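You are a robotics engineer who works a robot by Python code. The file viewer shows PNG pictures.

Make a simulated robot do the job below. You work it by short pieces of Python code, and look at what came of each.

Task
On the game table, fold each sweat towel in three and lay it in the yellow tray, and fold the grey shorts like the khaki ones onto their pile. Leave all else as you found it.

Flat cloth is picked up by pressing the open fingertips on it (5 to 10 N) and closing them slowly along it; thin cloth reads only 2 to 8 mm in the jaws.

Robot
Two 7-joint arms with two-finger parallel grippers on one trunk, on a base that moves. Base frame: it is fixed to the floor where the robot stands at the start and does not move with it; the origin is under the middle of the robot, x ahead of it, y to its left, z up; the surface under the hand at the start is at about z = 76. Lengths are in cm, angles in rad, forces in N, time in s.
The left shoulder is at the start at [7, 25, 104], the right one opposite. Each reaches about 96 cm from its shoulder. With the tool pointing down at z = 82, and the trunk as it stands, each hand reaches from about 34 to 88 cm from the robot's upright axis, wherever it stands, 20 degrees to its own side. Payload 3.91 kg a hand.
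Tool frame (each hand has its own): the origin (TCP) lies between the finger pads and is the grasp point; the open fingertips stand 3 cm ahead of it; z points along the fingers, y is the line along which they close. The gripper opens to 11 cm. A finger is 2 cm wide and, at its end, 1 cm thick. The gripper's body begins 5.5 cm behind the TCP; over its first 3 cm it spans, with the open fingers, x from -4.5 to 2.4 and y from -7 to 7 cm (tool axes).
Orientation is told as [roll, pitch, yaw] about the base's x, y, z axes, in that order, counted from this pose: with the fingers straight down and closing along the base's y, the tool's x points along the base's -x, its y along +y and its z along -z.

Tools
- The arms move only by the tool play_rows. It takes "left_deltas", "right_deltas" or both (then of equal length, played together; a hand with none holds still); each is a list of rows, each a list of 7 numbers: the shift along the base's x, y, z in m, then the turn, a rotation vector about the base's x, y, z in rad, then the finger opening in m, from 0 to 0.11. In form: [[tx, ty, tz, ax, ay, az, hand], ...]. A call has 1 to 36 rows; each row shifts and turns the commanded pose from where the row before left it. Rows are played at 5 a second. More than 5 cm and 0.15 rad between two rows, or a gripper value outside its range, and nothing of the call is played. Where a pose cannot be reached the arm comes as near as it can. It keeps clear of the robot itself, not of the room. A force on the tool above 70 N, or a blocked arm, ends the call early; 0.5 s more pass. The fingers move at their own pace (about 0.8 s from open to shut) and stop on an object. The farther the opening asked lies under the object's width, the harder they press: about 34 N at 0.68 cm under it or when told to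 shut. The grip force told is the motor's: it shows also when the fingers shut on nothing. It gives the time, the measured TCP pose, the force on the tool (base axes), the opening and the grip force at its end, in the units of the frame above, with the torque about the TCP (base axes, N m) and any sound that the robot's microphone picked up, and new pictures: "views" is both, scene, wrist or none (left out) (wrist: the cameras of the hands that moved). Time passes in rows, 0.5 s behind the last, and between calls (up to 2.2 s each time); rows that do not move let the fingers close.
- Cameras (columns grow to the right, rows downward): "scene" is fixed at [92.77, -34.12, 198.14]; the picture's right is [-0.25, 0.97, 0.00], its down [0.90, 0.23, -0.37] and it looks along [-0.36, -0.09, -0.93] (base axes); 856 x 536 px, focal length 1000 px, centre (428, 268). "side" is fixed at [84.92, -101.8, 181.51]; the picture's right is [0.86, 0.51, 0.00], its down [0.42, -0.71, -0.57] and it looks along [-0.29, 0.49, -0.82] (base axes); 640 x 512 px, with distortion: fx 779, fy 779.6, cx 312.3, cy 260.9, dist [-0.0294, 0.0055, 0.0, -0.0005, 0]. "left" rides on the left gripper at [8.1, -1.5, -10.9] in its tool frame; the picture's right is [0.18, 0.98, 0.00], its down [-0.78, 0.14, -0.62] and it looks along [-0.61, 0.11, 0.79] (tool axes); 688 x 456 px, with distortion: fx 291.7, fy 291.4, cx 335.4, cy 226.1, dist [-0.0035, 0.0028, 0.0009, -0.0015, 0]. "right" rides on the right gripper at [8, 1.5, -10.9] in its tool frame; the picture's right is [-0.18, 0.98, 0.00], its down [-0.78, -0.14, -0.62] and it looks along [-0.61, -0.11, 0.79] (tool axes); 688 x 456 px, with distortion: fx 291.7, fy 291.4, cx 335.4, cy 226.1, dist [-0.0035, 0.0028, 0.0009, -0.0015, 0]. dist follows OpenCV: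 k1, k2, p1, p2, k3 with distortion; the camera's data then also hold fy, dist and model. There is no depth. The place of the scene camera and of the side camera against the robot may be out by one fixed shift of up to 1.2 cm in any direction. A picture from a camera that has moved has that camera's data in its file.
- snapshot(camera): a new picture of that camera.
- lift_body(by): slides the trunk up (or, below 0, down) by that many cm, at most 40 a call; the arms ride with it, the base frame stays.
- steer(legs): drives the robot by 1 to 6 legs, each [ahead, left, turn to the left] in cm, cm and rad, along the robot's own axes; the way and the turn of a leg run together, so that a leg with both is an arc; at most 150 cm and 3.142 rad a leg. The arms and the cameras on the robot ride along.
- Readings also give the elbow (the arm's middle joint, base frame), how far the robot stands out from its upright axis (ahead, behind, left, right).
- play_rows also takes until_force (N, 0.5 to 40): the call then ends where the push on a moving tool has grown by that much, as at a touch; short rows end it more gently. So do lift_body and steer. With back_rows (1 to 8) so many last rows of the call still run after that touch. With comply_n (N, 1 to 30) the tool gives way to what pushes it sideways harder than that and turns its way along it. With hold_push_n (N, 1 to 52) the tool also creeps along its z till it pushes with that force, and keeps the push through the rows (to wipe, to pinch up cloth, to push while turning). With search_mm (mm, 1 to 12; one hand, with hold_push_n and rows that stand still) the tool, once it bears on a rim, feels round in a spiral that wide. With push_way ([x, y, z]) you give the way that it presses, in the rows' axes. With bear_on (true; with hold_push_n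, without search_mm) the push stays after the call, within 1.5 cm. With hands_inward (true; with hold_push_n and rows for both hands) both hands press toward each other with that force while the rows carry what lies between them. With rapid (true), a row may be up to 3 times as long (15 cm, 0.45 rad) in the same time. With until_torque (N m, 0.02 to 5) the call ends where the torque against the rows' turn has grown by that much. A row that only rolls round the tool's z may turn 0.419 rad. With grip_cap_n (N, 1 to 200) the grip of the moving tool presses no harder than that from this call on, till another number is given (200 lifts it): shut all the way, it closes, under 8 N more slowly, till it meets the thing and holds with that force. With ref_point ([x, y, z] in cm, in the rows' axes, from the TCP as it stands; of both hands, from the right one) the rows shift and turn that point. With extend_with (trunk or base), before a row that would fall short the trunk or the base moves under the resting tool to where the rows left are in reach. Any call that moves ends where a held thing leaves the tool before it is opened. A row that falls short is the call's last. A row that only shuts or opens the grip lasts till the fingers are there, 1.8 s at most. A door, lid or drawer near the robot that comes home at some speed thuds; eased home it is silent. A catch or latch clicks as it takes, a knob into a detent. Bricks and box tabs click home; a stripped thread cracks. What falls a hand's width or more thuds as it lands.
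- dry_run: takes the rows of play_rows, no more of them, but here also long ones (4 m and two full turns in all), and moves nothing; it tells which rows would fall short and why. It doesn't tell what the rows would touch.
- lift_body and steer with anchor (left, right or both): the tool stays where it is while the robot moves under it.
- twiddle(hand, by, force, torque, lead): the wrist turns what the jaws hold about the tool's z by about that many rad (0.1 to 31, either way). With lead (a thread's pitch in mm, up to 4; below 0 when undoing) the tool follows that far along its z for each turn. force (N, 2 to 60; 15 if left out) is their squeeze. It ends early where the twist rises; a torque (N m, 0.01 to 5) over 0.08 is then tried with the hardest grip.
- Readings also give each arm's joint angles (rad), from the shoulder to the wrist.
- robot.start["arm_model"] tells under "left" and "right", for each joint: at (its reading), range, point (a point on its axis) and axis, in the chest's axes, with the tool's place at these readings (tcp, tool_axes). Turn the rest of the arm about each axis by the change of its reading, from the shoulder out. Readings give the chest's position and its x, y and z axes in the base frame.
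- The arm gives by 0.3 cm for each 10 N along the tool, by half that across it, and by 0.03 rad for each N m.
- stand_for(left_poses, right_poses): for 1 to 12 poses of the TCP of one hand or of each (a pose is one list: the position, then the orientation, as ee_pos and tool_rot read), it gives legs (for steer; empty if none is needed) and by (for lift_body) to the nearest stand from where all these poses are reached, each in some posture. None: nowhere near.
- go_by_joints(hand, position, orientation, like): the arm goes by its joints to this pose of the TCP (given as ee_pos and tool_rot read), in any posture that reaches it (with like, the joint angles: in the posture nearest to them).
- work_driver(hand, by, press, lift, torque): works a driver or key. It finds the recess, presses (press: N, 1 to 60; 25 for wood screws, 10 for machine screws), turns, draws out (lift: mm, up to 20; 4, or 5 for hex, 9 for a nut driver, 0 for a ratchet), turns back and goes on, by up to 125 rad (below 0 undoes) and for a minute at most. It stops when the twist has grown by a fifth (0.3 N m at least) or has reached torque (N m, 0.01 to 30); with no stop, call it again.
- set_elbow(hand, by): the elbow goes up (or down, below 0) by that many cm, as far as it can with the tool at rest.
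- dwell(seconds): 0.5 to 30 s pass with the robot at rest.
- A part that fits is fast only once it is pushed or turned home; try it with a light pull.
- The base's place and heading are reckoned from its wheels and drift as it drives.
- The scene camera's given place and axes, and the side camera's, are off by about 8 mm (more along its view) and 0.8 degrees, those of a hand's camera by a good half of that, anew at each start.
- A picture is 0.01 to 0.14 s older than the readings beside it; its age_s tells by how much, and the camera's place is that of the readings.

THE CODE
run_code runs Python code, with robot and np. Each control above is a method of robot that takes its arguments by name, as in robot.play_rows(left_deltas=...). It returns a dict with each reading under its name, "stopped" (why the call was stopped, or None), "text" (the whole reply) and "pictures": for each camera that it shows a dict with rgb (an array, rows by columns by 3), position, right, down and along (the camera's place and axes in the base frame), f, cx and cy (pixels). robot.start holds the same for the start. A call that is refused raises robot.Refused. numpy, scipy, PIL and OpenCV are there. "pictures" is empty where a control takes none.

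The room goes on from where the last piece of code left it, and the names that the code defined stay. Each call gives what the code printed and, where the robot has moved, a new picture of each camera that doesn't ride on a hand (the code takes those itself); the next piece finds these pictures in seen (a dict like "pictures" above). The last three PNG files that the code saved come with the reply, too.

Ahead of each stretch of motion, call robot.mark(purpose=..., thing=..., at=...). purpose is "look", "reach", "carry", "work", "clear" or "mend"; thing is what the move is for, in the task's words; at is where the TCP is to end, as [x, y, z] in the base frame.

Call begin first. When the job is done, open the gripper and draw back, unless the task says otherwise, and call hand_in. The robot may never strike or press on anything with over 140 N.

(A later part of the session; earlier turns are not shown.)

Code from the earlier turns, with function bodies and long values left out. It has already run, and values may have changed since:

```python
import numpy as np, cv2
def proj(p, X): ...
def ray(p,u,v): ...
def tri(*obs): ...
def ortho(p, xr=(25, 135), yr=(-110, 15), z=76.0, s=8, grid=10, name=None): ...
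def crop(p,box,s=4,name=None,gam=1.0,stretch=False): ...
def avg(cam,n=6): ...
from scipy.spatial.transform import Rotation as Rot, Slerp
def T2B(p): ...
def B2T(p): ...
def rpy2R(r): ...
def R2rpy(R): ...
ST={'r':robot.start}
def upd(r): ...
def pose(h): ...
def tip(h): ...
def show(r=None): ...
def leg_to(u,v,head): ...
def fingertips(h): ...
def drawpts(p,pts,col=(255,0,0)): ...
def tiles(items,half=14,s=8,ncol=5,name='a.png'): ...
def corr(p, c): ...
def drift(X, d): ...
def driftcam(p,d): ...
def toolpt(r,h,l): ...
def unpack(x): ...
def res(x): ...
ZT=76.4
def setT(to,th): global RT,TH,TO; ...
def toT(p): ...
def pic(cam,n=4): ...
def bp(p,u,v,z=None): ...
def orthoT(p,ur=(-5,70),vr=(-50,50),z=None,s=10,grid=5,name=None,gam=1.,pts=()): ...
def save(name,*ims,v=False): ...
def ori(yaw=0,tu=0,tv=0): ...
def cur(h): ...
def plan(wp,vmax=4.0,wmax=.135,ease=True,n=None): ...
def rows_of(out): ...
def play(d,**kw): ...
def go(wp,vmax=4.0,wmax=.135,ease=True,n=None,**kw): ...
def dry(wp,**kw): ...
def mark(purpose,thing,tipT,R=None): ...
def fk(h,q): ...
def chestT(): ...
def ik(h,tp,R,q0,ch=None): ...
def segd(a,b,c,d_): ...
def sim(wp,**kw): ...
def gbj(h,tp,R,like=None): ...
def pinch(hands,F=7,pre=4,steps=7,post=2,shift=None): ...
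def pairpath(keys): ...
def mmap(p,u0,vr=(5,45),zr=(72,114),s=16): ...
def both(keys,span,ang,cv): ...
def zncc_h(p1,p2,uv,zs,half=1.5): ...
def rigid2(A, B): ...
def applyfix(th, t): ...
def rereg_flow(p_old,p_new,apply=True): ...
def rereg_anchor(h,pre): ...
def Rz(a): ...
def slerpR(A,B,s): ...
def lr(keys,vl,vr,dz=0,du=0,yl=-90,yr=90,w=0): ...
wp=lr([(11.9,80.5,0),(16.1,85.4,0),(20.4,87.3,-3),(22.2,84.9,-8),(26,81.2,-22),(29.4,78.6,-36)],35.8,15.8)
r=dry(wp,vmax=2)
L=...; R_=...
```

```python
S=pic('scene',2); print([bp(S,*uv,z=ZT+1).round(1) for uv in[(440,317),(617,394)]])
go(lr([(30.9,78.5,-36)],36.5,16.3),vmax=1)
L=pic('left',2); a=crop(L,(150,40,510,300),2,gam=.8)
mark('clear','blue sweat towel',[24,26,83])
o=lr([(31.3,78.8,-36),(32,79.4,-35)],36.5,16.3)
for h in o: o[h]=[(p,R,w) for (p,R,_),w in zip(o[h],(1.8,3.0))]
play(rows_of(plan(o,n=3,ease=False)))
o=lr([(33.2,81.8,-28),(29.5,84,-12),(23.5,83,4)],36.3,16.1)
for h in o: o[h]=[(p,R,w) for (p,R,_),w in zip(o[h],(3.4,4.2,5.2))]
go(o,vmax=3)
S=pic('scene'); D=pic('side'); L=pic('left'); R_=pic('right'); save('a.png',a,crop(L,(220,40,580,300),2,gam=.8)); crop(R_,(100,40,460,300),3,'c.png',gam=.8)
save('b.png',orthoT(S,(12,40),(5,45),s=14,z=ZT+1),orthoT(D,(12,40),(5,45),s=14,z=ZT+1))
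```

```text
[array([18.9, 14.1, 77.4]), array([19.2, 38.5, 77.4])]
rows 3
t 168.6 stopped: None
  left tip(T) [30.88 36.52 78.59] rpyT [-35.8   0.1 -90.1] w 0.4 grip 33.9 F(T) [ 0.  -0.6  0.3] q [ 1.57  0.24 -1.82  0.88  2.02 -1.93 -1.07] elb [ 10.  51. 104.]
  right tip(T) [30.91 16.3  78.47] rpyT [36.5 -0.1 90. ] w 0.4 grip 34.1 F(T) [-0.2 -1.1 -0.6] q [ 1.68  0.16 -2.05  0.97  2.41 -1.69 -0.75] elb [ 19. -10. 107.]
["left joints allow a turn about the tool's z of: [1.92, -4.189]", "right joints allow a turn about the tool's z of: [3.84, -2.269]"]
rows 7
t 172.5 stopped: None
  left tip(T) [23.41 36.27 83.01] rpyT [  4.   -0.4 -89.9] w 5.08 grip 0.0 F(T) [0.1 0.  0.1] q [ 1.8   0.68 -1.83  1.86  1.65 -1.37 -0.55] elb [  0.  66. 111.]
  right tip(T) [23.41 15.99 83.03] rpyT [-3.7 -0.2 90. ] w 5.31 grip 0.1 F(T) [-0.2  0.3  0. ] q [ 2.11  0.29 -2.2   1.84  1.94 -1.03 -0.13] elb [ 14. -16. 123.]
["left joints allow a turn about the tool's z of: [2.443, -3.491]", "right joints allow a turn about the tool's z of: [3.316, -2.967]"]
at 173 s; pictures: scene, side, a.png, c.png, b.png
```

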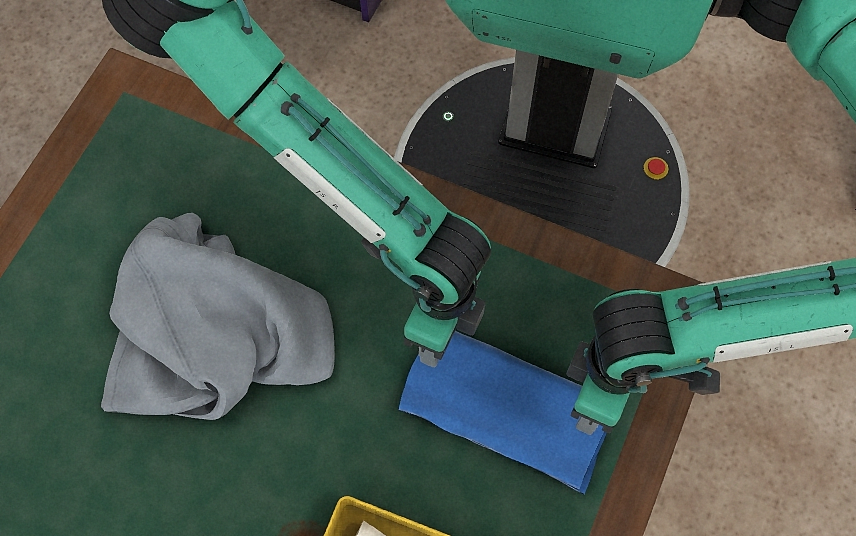

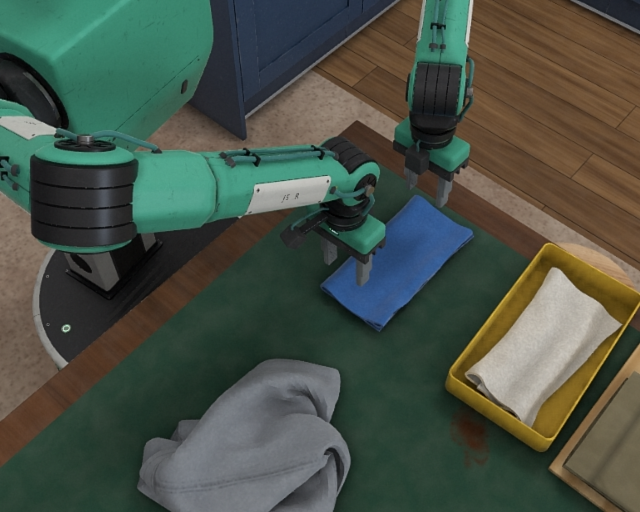

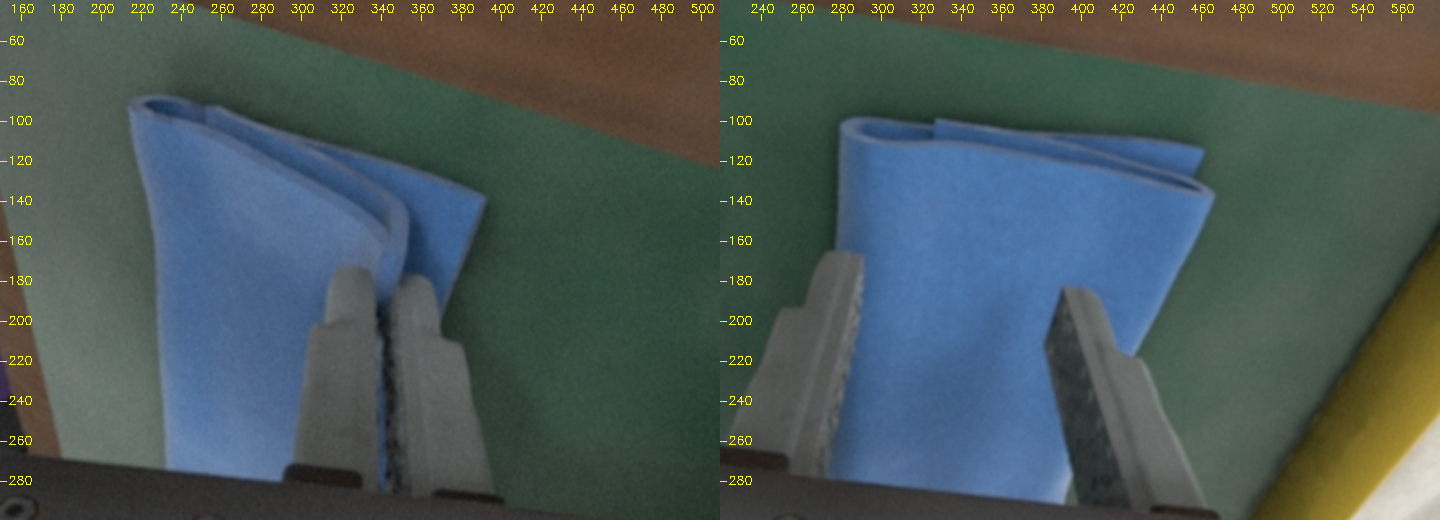

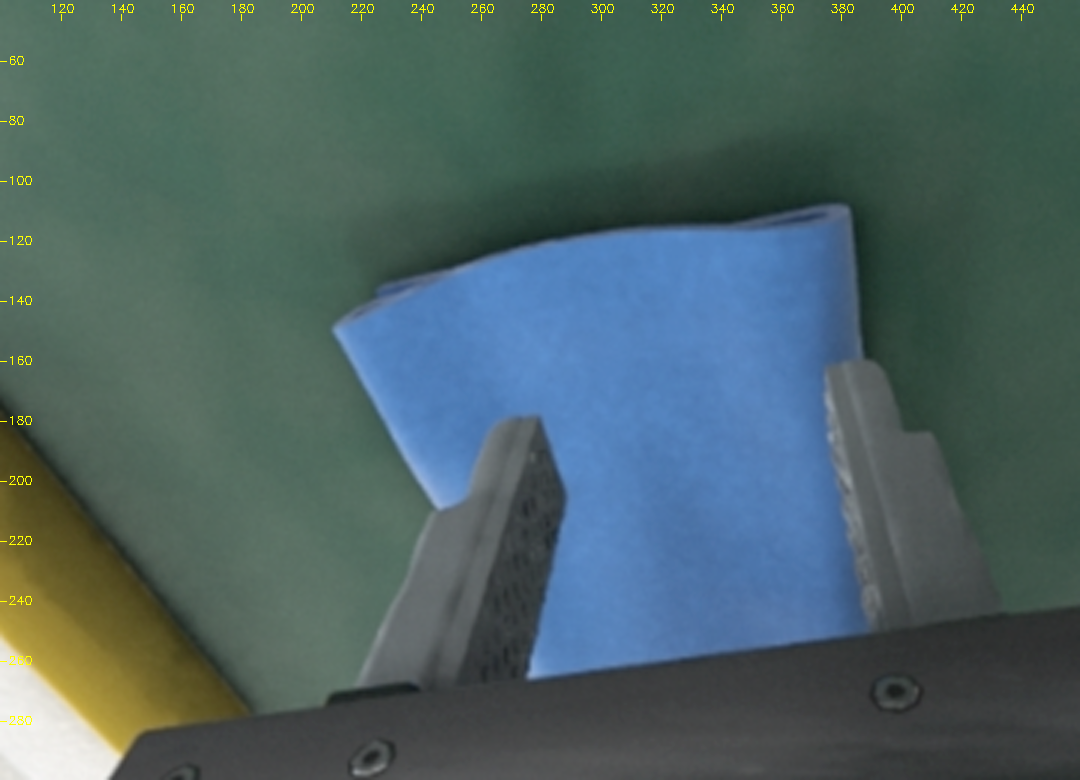

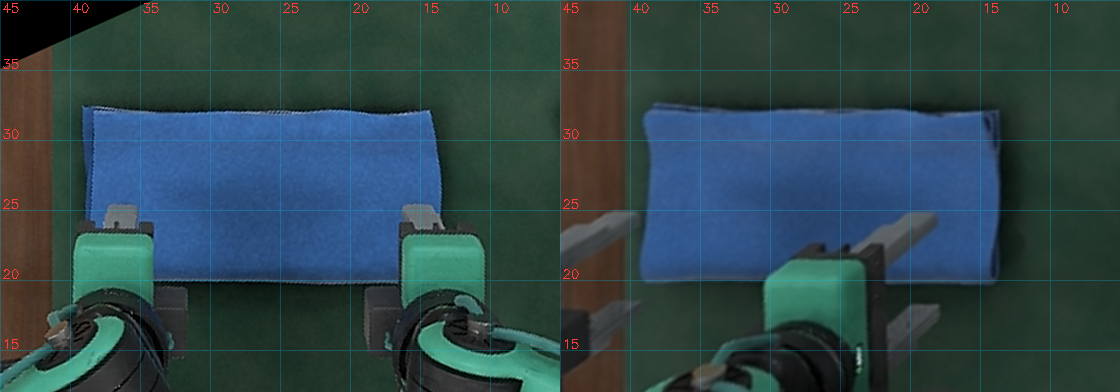

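```python
print(bp(L,327,101,ZT+.7).round(1))
o=lr([(22.5,80,6),(22.3,77.3,7)],36.2,15.9,w=6.3)
mark('reach','blue sweat towel',[22.3,26,77]); go(o,vmax=2)
pinch(['left','right'],F=5,pre=5,steps=13,post=1,shift={'left':[2.5,-.15,0],'right':[2.5,.15,0]})
L=pic('left'); R_=pic('right'); save('a.png',crop(L,(230,80,470,280),3,gam=.8),crop(R_,(230,80,470,280),3,gam=.8))
```

```text
[22.5 39.4 77.1]
rows 5
t 174.1 stopped: None
  left tip(T) [22.35 36.2  77.3 ] rpyT [  6.9   0.2 -89.9] w 6.4 grip 0.1 F(T) [0.4 0.2 0. ] q [ 1.74  0.68 -1.9   1.92  1.5  -1.26 -0.47] elb [  0.  66. 109.]
  right tip(T) [22.31 15.99 77.21] rpyT [-7.4  0.2 89.9] w 6.27 grip 0.0 F(T) [-0.1  0.6  0.7] q [ 2.01  0.27 -2.21  1.9   1.71 -0.98  0.06] elb [ 16. -15. 120.]
["left joints allow a turn about the tool's z of: [2.443, -3.491]", "right joints allow a turn about the tool's z of: [3.142, -2.967]"]
t 178.3 stopped: None
  left tip(T) [24.81 35.98 76.94] rpyT [  7.1   0.  -89.9] w 0.79 grip 20.5 F(T) [-2.6 -0.1  4.5] q [ 1.72  0.65 -1.89  1.84  1.51 -1.26 -0.52] elb [  1.  65. 108.]
  right tip(T) [24.74 16.14 77.24] rpyT [-7.3 -0.1 90. ] w 0.99 grip 33.0 F(T) [-3.8  1.7  6.8] q [ 1.98  0.28 -2.2   1.82  1.73 -1.   -0.02] elb [ 16. -15. 118.]
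[]
at 178 s; pictures: scene, side, a.png
```

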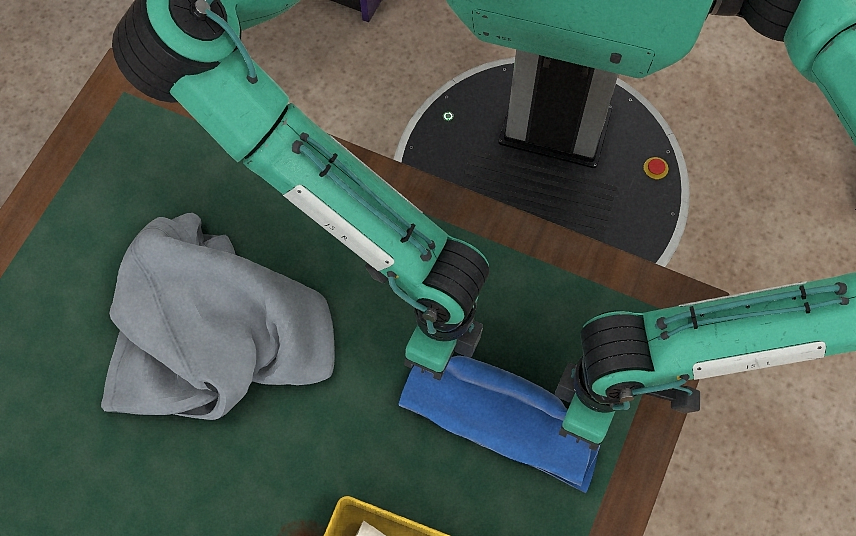

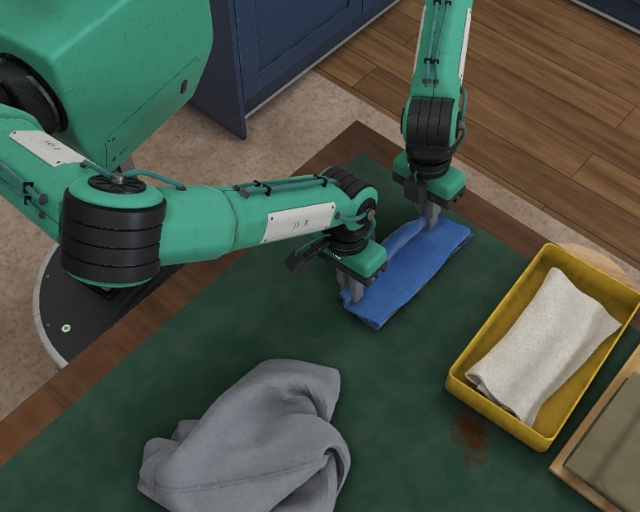

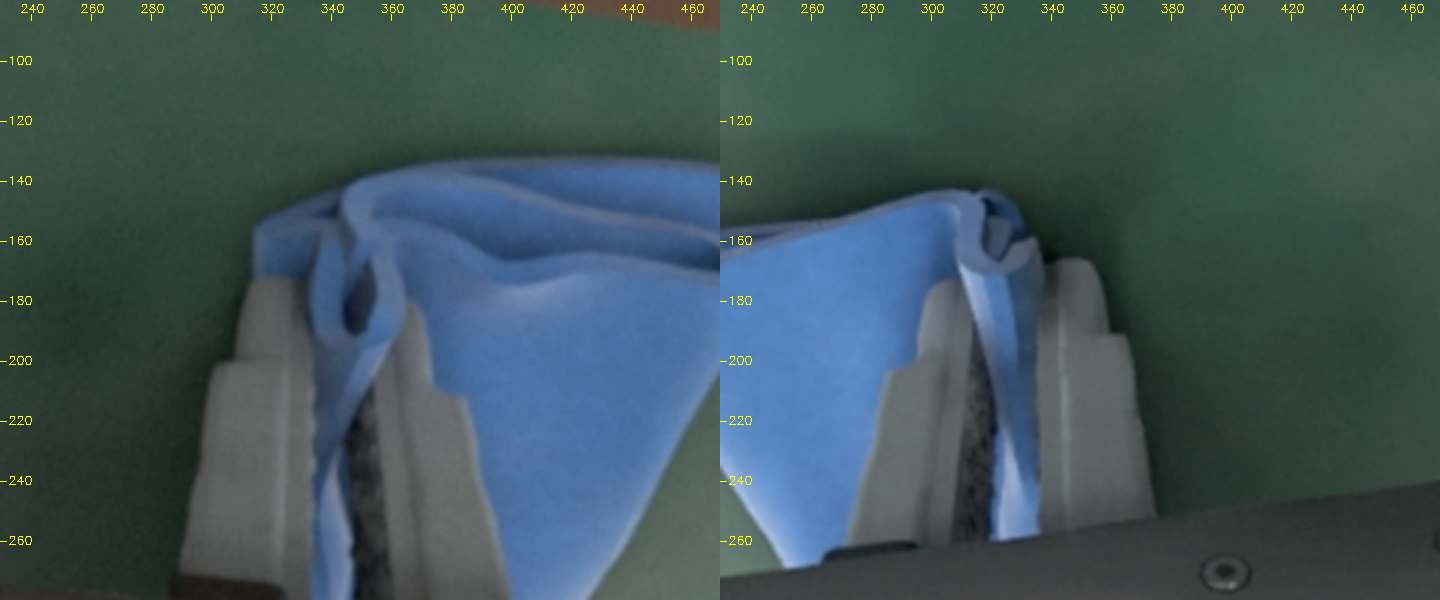

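```python
def tr(keys,cv,span=19.8,w=0):
    # keys: (u,z,tilt,turn,cv)
    wp={'left':[],'right':[]}
    for k in keys:
        u_,z_,t_,a_=k[:4]; c=np.array([u_,k[4] if len(k)>4 else cv,z_]); e=Rz(a_)@np.array([0,span/2,0]); ww=k[5] if len(k)>5 else w
        wp['left'].append((c+e,Rz(a_)@ori(-90,t_),ww)); wp['right'].append((c-e,Rz(a_)@ori(90,t_),ww))
    return wp
wp=tr([(25.2,80.5,12,0,26.1),(30,88.5,25,1,26.6),(42,92,38,2,27.6),(52.5,91,45,3,28.2)],28.2)
r=dry(wp,vmax=3); sim(wp,vmax=3)
if 'short' not in r['text']:
    mark('carry','blue sweat towel',[51,28.2,81]); go(wp,vmax=3)
    L=pic('left'); R_=pic('right'); save('a.png',L,R_,v=True); D=pic('side'); crop(D,(420,160,640,460),4,'b.png',gam=.8)
```

```text
14 every row is in reach
2  l e0.0 q[ 1.8  0.7 -1.9  1.9  1.5 -1.3 -0.5] elb[  0.  66. 110.] r e0.0 q[ 2.1  0.3 -2.2  1.9  1.7 -1.   0. ] elb[ 15. -15. 121.] gap 19.8
5  l e0.0 q[ 1.9  0.7 -1.8  1.9  1.4 -1.2 -0.4] elb[ -1.  67. 113.] r e0.0 q[ 2.2  0.3 -2.2  1.8  1.6 -1.   0. ] elb[ 13. -15. 125.] gap 19.8
8  l e0.0 q[ 1.9  0.6 -1.8  1.7  1.3 -1.2 -0.5] elb[  1.  65. 113.] r e0.0 q[ 2.2  0.2 -2.2  1.7  1.5 -1.  -0. ] elb[ 13. -14. 125.] gap 19.8
11  l e0.0 q[ 1.8  0.5 -1.8  1.5  1.2 -1.  -0.6] elb[  4.  62. 112.] r e0.0 q[ 2.1  0.2 -2.3  1.5  1.4 -0.9 -0.1] elb[ 15. -12. 123.] gap 19.8
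14  l e0.0 q[ 1.8  0.4 -1.8  1.3  1.2 -0.9 -0.6] elb[  6.  59. 110.] r e0.0 q[ 2.   0.2 -2.3  1.3  1.4 -0.8 -0.2] elb[ 16. -10. 119.] gap 19.8
rows 14
t 181.6 stopped: None
  left tip(T) [52.13 38.18 90.77] rpyT [ 44.9   0.3 -87.2] w 0.73 grip 19.3 F(T) [ 0.1  0.  -0.6] q [ 1.75  0.44 -1.8   1.29  1.14 -0.94 -0.61] elb [  6.  59. 110.]
  right tip(T) [53.11 18.25 90.64] rpyT [-45.1   0.3  93.2] w 0.92 grip 31.0 F(T) [-0.3  2.  -0.7] q [ 1.95  0.2  -2.15  1.27  1.27 -0.92 -0.19] elb [ 17. -12. 117.]
["left joints allow a turn about the tool's z of: [2.443, -4.712]", "right joints allow a turn about the tool's z of: [4.189, -2.793]"]
at 182 s; pictures: scene, side, a.png, b.png
```

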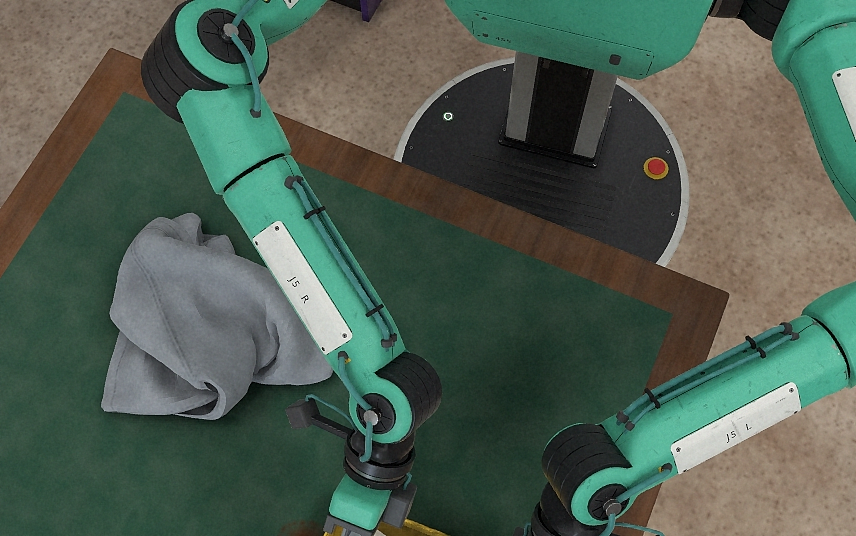

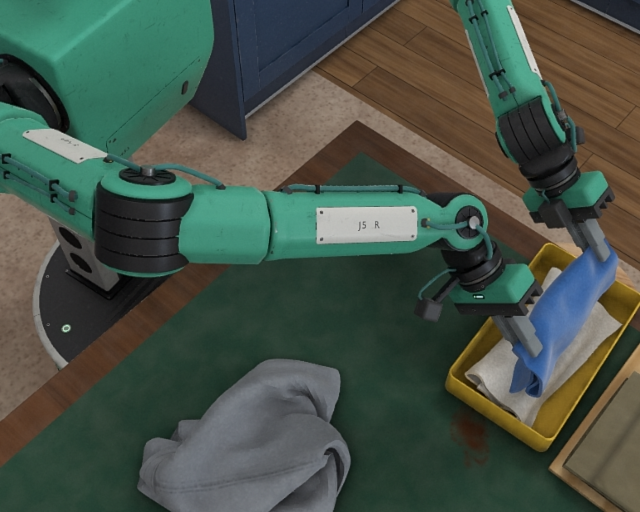

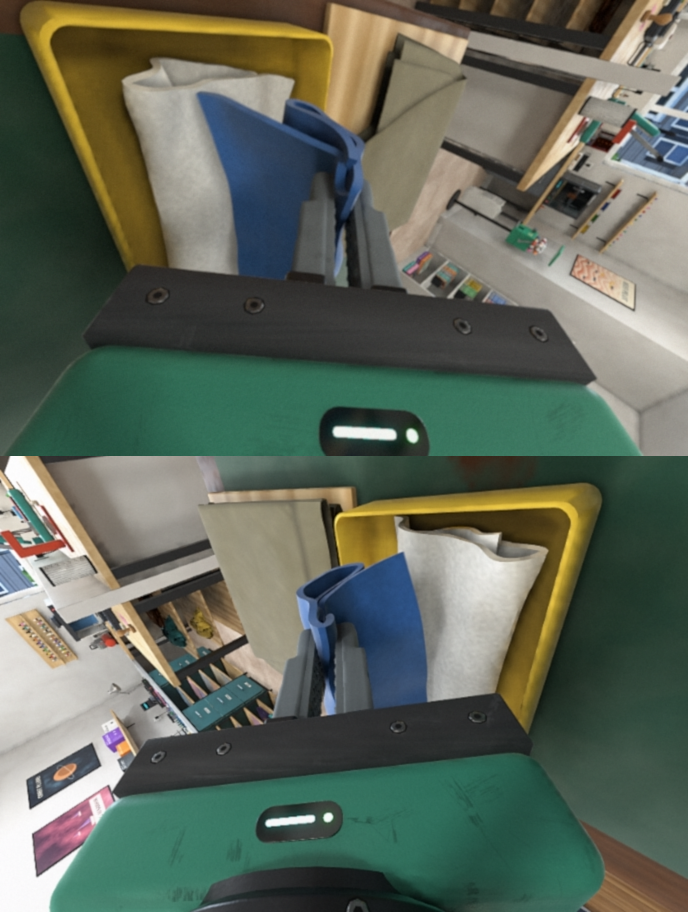

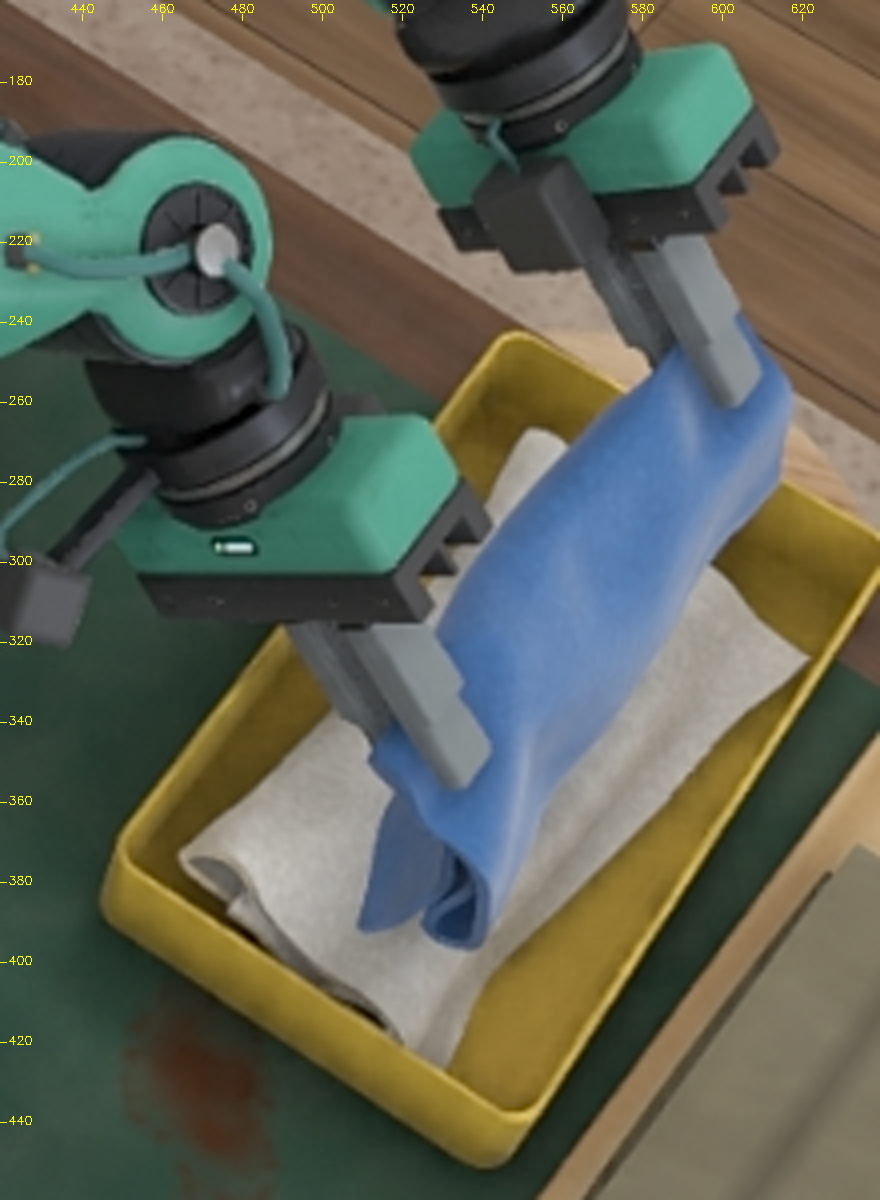

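```python
print('right free corner',tri((R_,404,96),(D,509.5,392)))
print('right loop',tri((R_,362,110),(D,535,396)))
print('left free corner for z',[bp(L,199,92,z).round(1) for z in(79,80,81,82)])
print('left loop',[bp(L,288,102,z).round(1) for z in(82,83,84,85)])
```

```text
right free corner (array([53.50685836, 15.625259  , 83.00773432]), [np.float64(0.20021249095848065), np.float64(0.20021249095847665)])
right loop (array([56.54090105, 16.79680034, 83.88756456]), [np.float64(0.05729890152745534), np.float64(0.05729890152746503)])
left free corner for z [array([50.2, 40.1, 79. ]), array([49.8, 40.4, 80. ]), array([49.3, 40.7, 81. ]), array([48.9, 40.9, 82. ])]
left loop [array([55.2, 40.4, 82. ]), array([54.3, 40.7, 83. ]), array([53.5, 41. , 84. ]), array([52.7, 41.3, 85. ])]
at 182 s; pictures: none, as the robot has not moved
```

```python
def oL(t): return Rz(3)@ori(-90,t)
def oR(t): return Rz(3)@ori(90,t)
wp={'left':[([59.6,38.6,90.6],oL(46),0),([59.3,38.5,88.6],oL(47),0),([54,38.2,85.6],oL(50),0),([49.6,38.0,82.0],oL(54),0)],
    'right':[([58,18.8,88.6],oR(46),0),([58,18.7,86.4],oR(47),0),([54.6,18.4,84.0],oR(50),0),([51.3,18.2,81.7],oR(54),0)]}
r=dry(wp,vmax=1.8)
if 'short' not in r['text']:
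    go(wp,vmax=1.8)
    L=pic('left'); R_=pic('right'); save('a.png',L,R_,v=True); D=pic('side'); crop(D,(420,200,640,460),4,'b.png',gam=.8)
```

```text
17 every row is in reach
rows 17
t 186.6 stopped: None
  left tip(T) [49.58 38.01 82.  ] rpyT [ 53.8  -0.3 -86.9] w 0.73 grip 19.6 F(T) [ 0.2  0.1 -0.9] q [ 1.62  0.51 -1.87  1.47  0.68 -0.84 -0.21] elb [  5.  61. 105.]
  right tip(T) [51.31 18.18 81.75] rpyT [-54.1   0.1  92.7] w 0.92 grip 30.8 F(T) [ 0.1  2.1 -0.8] q [ 1.81  0.21 -2.19  1.41  0.8  -0.95  0.21] elb [ 19. -12. 112.]
["left joints allow a turn about the tool's z of: [3.316, -4.538]", "right joints allow a turn about the tool's z of: [4.189, -3.316]"]
at 187 s; pictures: scene, side, a.png, b.png
```

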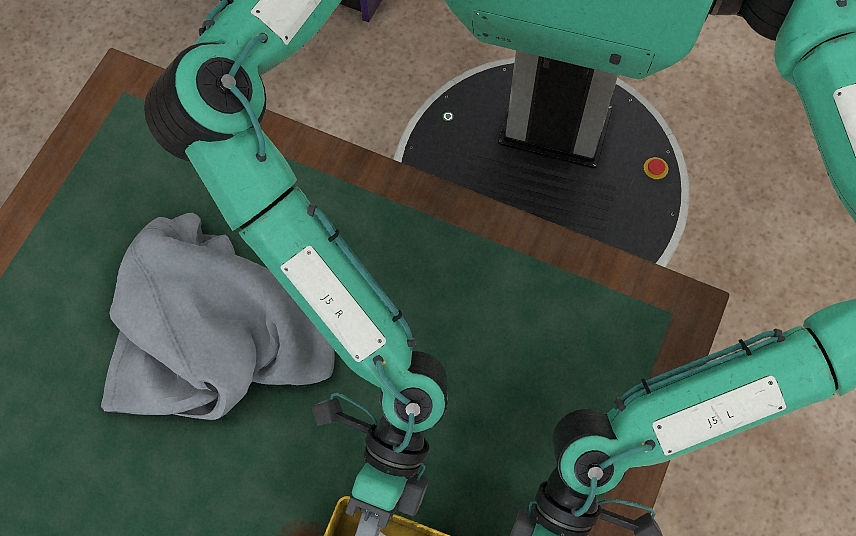

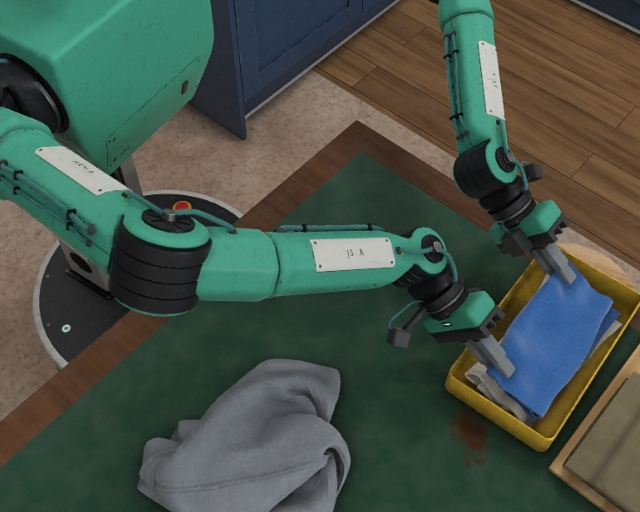

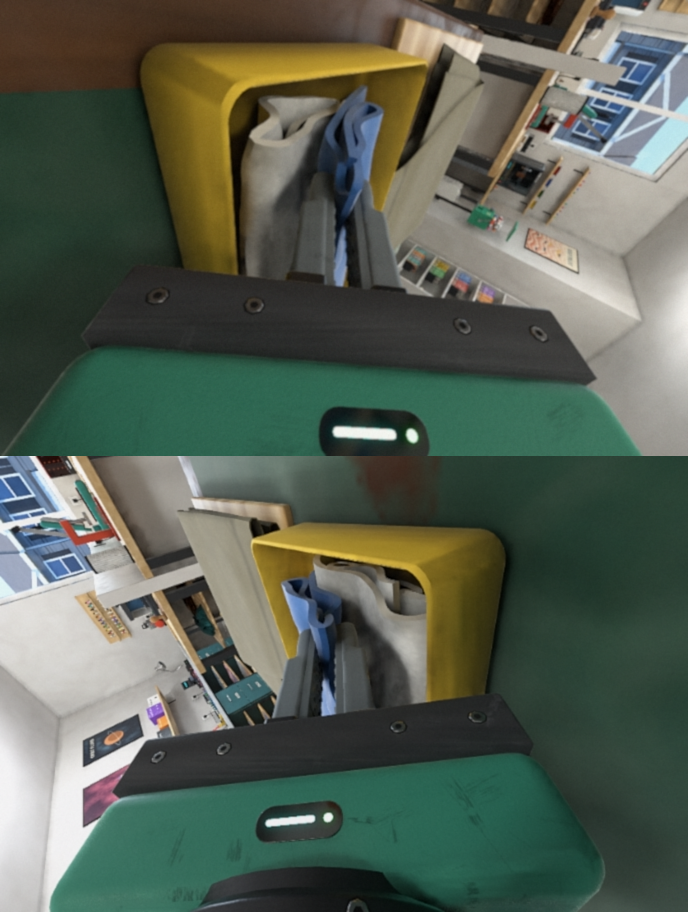

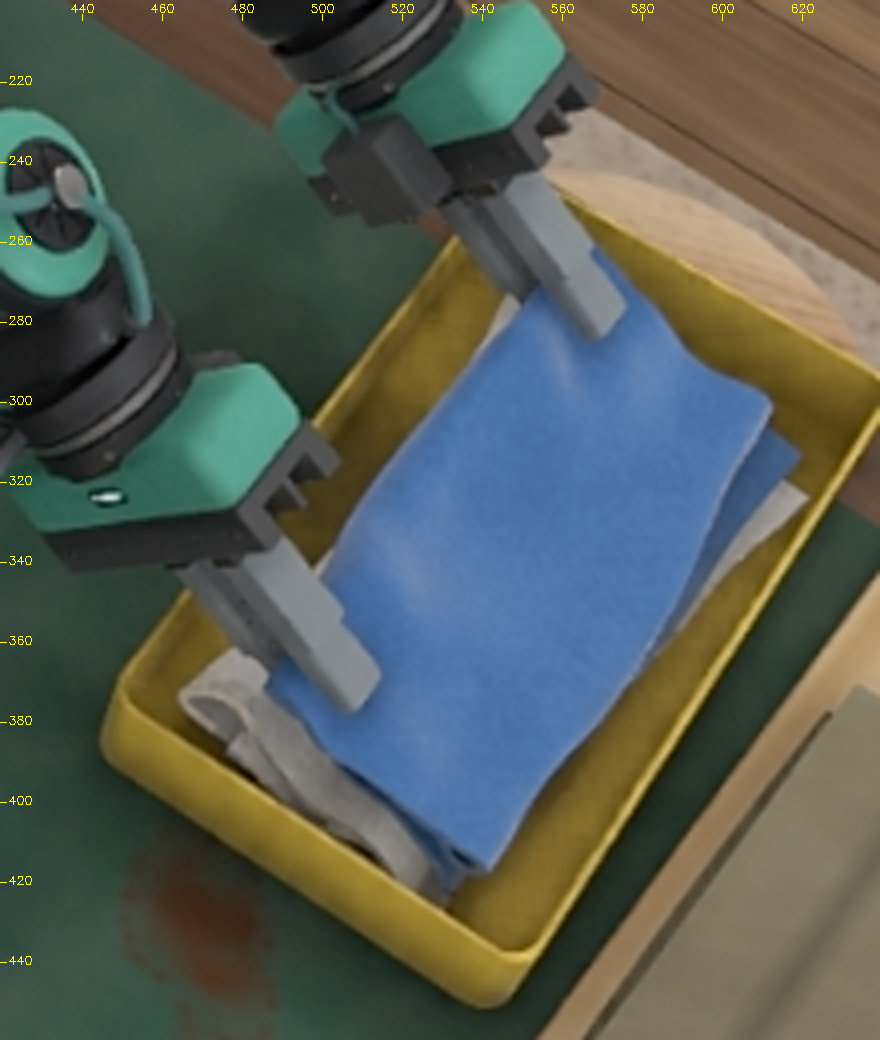

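```python
mark('clear','blue sweat towel',[42,28.2,90])
wp={'left':[([49.3,38.0,81.1],oL(54),0),([49.0,38.0,81.3],oL(54),1.8),([48.2,37.9,81.9],oL(54),2.8)],
    'right':[([50.8,18.2,80.9],oR(54),0),([50.5,18.2,81.1],oR(54),1.8),([49.7,18.1,81.7],oR(54),2.8)]}
go({h:w[:1] for h,w in wp.items()},n=2,ease=False); play(rows_of(plan({h:w[1:] for h,w in wp.items()},n=3,ease=False)))
wp={'left':[([45,37.8,84.5],oL(50),3),([42.5,37.8,88.5],oL(38),3.5),([42,37.8,92],oL(24),4)],
    'right':[([46.3,18,84.3],oR(50),3),([44,17.5,88.5],oR(38),3.5),([44,17,92],oR(24),4)]}
go(wp,vmax=3)
L=pic('left',6); R_=pic('right',6); save('a.png',crop(L,(260,30,480,290),3,gam=.8),crop(R_,(200,30,420,290),3,gam=.8)); D=pic('side'); crop(D,(420,200,640,460),4,'b.png',gam=.8)
```

```text
rows 2
t 188.3 stopped: None
  left tip(T) [49.38 37.95 81.09] rpyT [ 54.1   0.5 -86.9] w 0.73 grip 19.8 F(T) [-0.   0.1 -1. ] q [ 1.6   0.51 -1.87  1.48  0.64 -0.84 -0.2 ] elb [  5.  61. 104.]
  right tip(T) [50.81 18.2  80.92] rpyT [-54.1   0.1  92.7] w 0.92 grip 30.7 F(T) [ 0.1  1.9 -0.9] q [ 1.8   0.21 -2.19  1.42  0.78 -0.96  0.23] elb [ 19. -12. 112.]
["left joints allow a turn about the tool's z of: [3.316, -4.538]", "right joints allow a turn about the tool's z of: [4.189, -3.491]"]
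rows 7
t 191.3 stopped: None
  left tip(T) [41.92 37.79 91.99] rpyT [ 23.8  -0.3 -86.8] w 4.03 grip 0.1 F(T) [ 0.3  0.3 -0.3] q [ 1.85  0.51 -1.78  1.42  1.51 -1.25 -0.72] elb [  4.  61. 113.]
  right tip(T) [44.04 17.02 92.01] rpyT [-24.2  -0.2  93.1] w 3.89 grip 0.0 F(T) [-0.3  1.2 -0.1] q [ 1.97  0.29 -1.97  1.37  1.61 -1.19 -0.41] elb [ 17. -16. 118.]
["left joints allow a turn about the tool's z of: [2.269, -3.665]", "right joints allow a turn about the tool's z of: [3.491, -2.443]"]
at 191 s; pictures: scene, side, a.png, b.png
```

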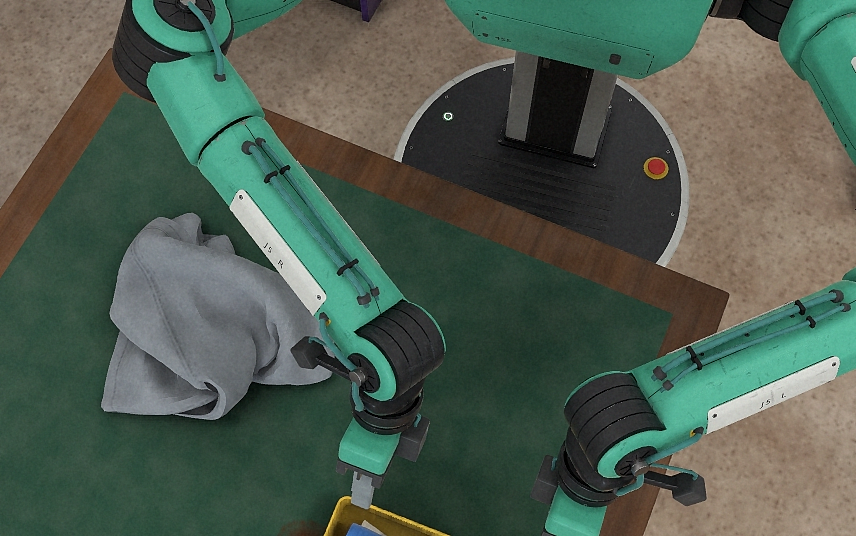

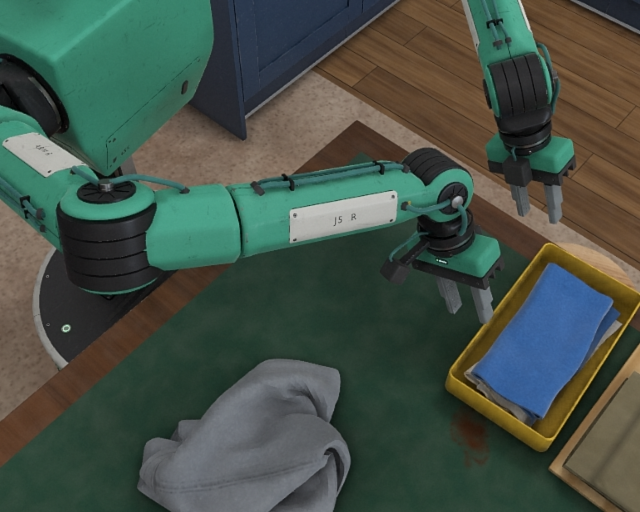

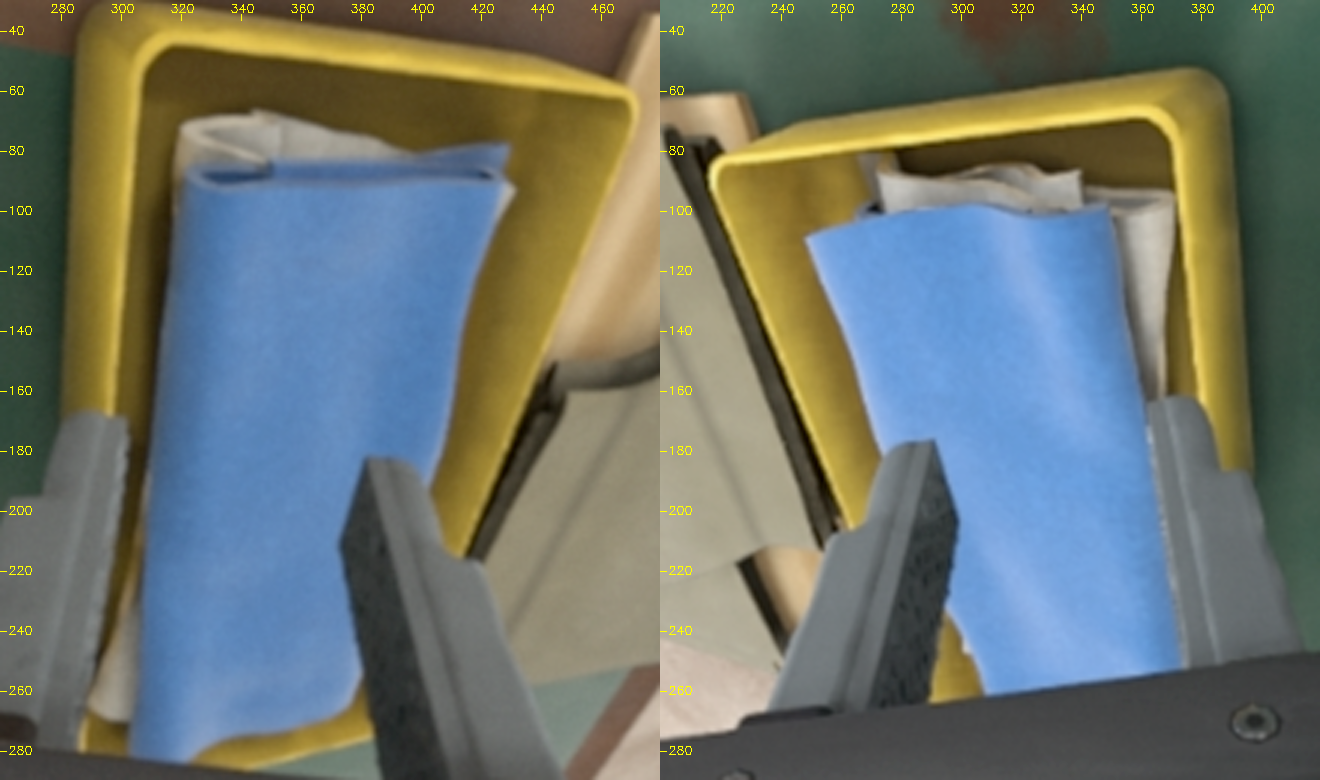

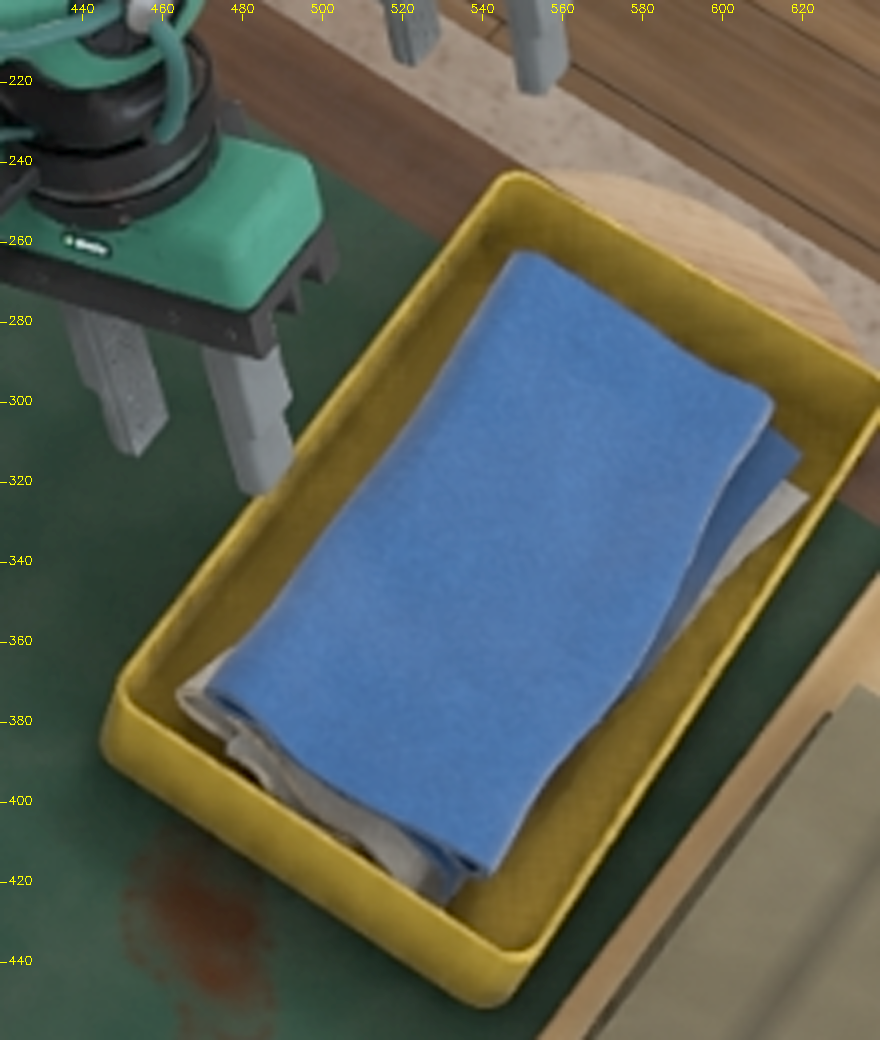

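```python
wp={'right':[([51,3,93.5],ori(45,20),4.2),([56,-14,92],ori(-6,14),4.4)]}
r=dry(wp)
if 'short' not in r['text']:
    mark('reach','red sweat towel',[68.3,-24,ZT]); go(wp)
    R3=pic('right',8)
    lg=leg_to(-30.8,-4,np.radians(46)); print(lg)
    x0_,y0_,h0_=ST['r']['robot x, y, heading']
    for s in np.linspace(0,1,6)[1:]:
        th=lg[2]*s; M=np.array([[np.sin(th),-(1-np.cos(th))],[1-np.cos(th),np.sin(th)]])/th
        dd=Rot.from_euler('z',h0_).apply([*(M@(np.array(lg[:2])*s)),0]); print(B2T(np.array([x0_,y0_,0])+dd).round(1))
    orthoT(R3,(58,92),(-48,-14),s=26,name='b.png',grid=2)
```

```text
15 every row is in reach
rows 15
t 195.3 stopped: None
  left tip(T) [41.98 37.69 92.02] rpyT [ 23.9  -0.2 -86.8] w 4.03 grip 0.0 F(T) [ 0.1  0.3 -0.1] q [ 1.85  0.51 -1.78  1.42  1.51 -1.25 -0.72] elb [  4.  61. 113.]
  right tip(T) [ 55.98 -14.03  91.93] rpyT [  1.4 -13.8  -6.1] w 4.22 grip 0.1 F(T) [-0.3  0.6  0.4] q [ 1.9   0.57 -2.03  0.88  1.86 -1.31  0.5 ] elb [ 15. -26. 114.]
["right joints allow a turn about the tool's z of: [2.618, -3.491]"]
[-7.405947582078255, -14.65785553433573, 0.6561882269447197]
[-31.7   9.    0. ]
[-32.1   5.7   0. ]
[-32.1   2.4   0. ]
[-31.7  -0.8   0. ]
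[-30.8  -4.    0. ]
at 195 s; pictures: scene, side, b.png
```

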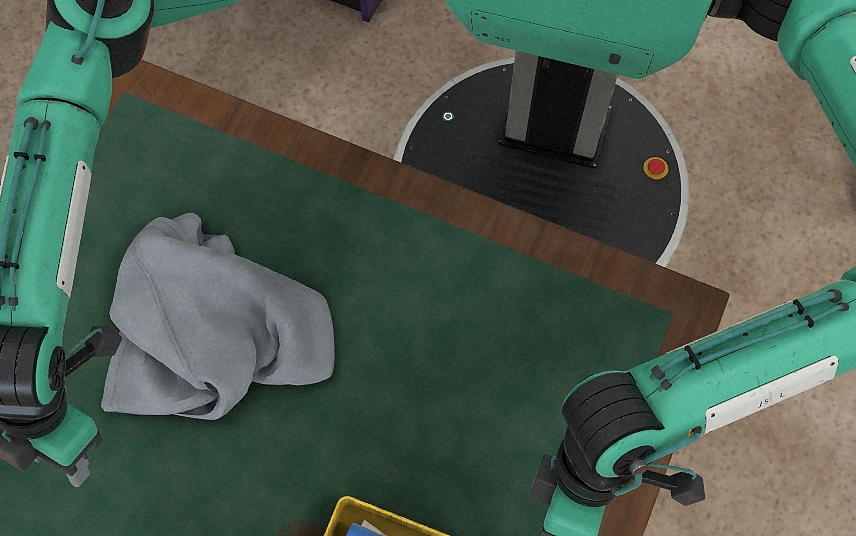

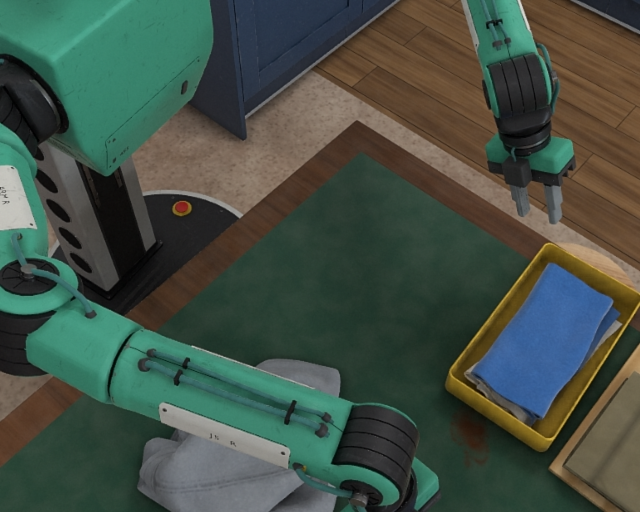

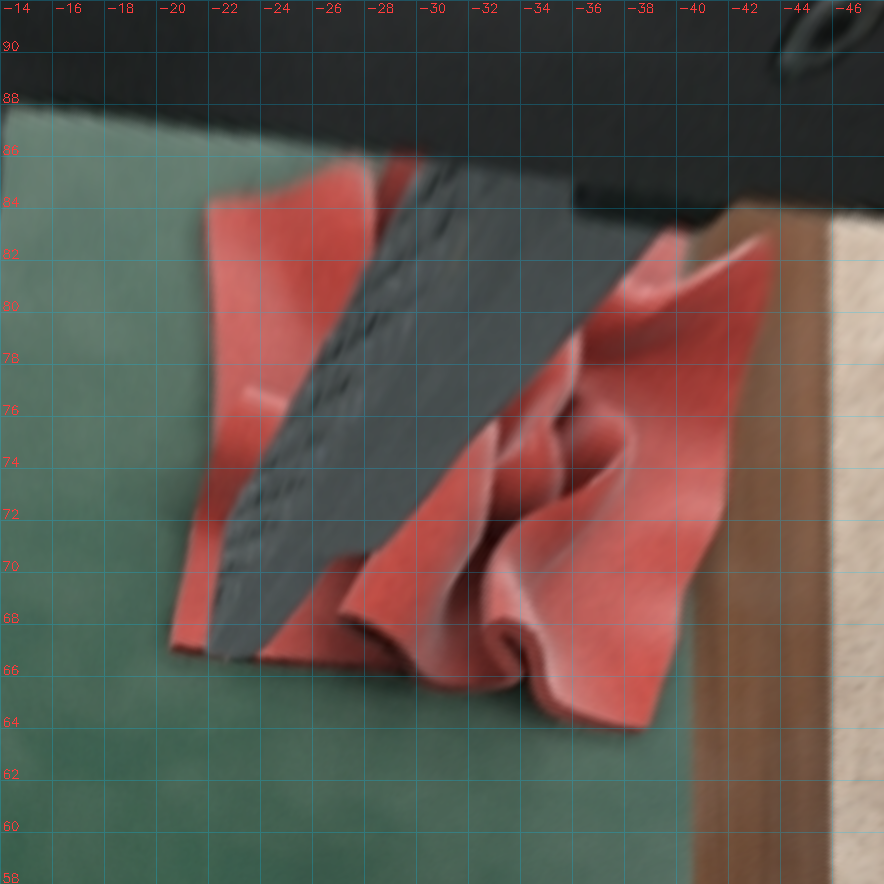

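```python
pre=cur('right')
r=upd(robot.steer(legs=[lg],anchor='right')); show(); print(r['robot x, y, heading'])
R4=pic('right',8); rereg_flow(R3,R4); print(cur('right')[0]-pre[0], chestT()[0])
wp={'right':[([65.5,-22,85],ori(-7,9),4.3),([68.3,-24.0,79.5],ori(-8,5),4.3),([68.45,-24.05,77.0],ori(-8,5),4.3)]}
r=dry(wp,vmax=3)
if 'short' not in r['text']:
    go(wp,vmax=3)
    R_=pic('right'); crop(R_,(230,80,470,280),3,'a.png',gam=.9)
```

```text
t 201.2 stopped: None
  left tip(T) [12.45 60.55 92.04] rpyT [ 23.9  -0.2 -50.2] w 4.03 grip 0.1 F(T) [-0.2  0.3 -0.3] q [ 1.84  0.51 -1.78  1.42  1.51 -1.24 -0.72] elb [-32.  56. 113.]
  right tip(T) [ 55.71 -14.97  91.94] rpyT [  1.6 -13.5  -7.1] w 4.22 grip 0.0 F(T) [-0.6  0.3  0. ] q [ 2.3   1.45 -2.14  1.49  1.47 -1.57  0.91] elb [ 23. -40. 107.]
[-1.92, -51.6, 0.587]
n 24 deg 0.97 t [0.22 0.76] rms 0.13
[0.190626   0.76969065 0.01676066] [-30.46395224  -2.87371078 103.83      ]
10 every row is in reach
rows 10
t 203.7 stopped: None
  left tip(T) [11.63 61.49 92.07] rpyT [ 23.9  -0.2 -49.2] w 4.03 grip 0.0 F(T) [0.1 0.2 0. ] q [ 1.84  0.51 -1.78  1.42  1.51 -1.24 -0.72] elb [-33.  57. 113.]
  right tip(T) [ 68.47 -24.11  77.04] rpyT [ 0.7 -4.9 -7.9] w 4.22 grip 0.0 F(T) [-0.   0.6  1.3] q [ 1.7   1.18 -2.08  0.59  1.91 -1.31  0.31] elb [ 30. -29. 105.]
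["right joints allow a turn about the tool's z of: [2.618, -3.316]"]
at 204 s; pictures: scene, side, a.png
```

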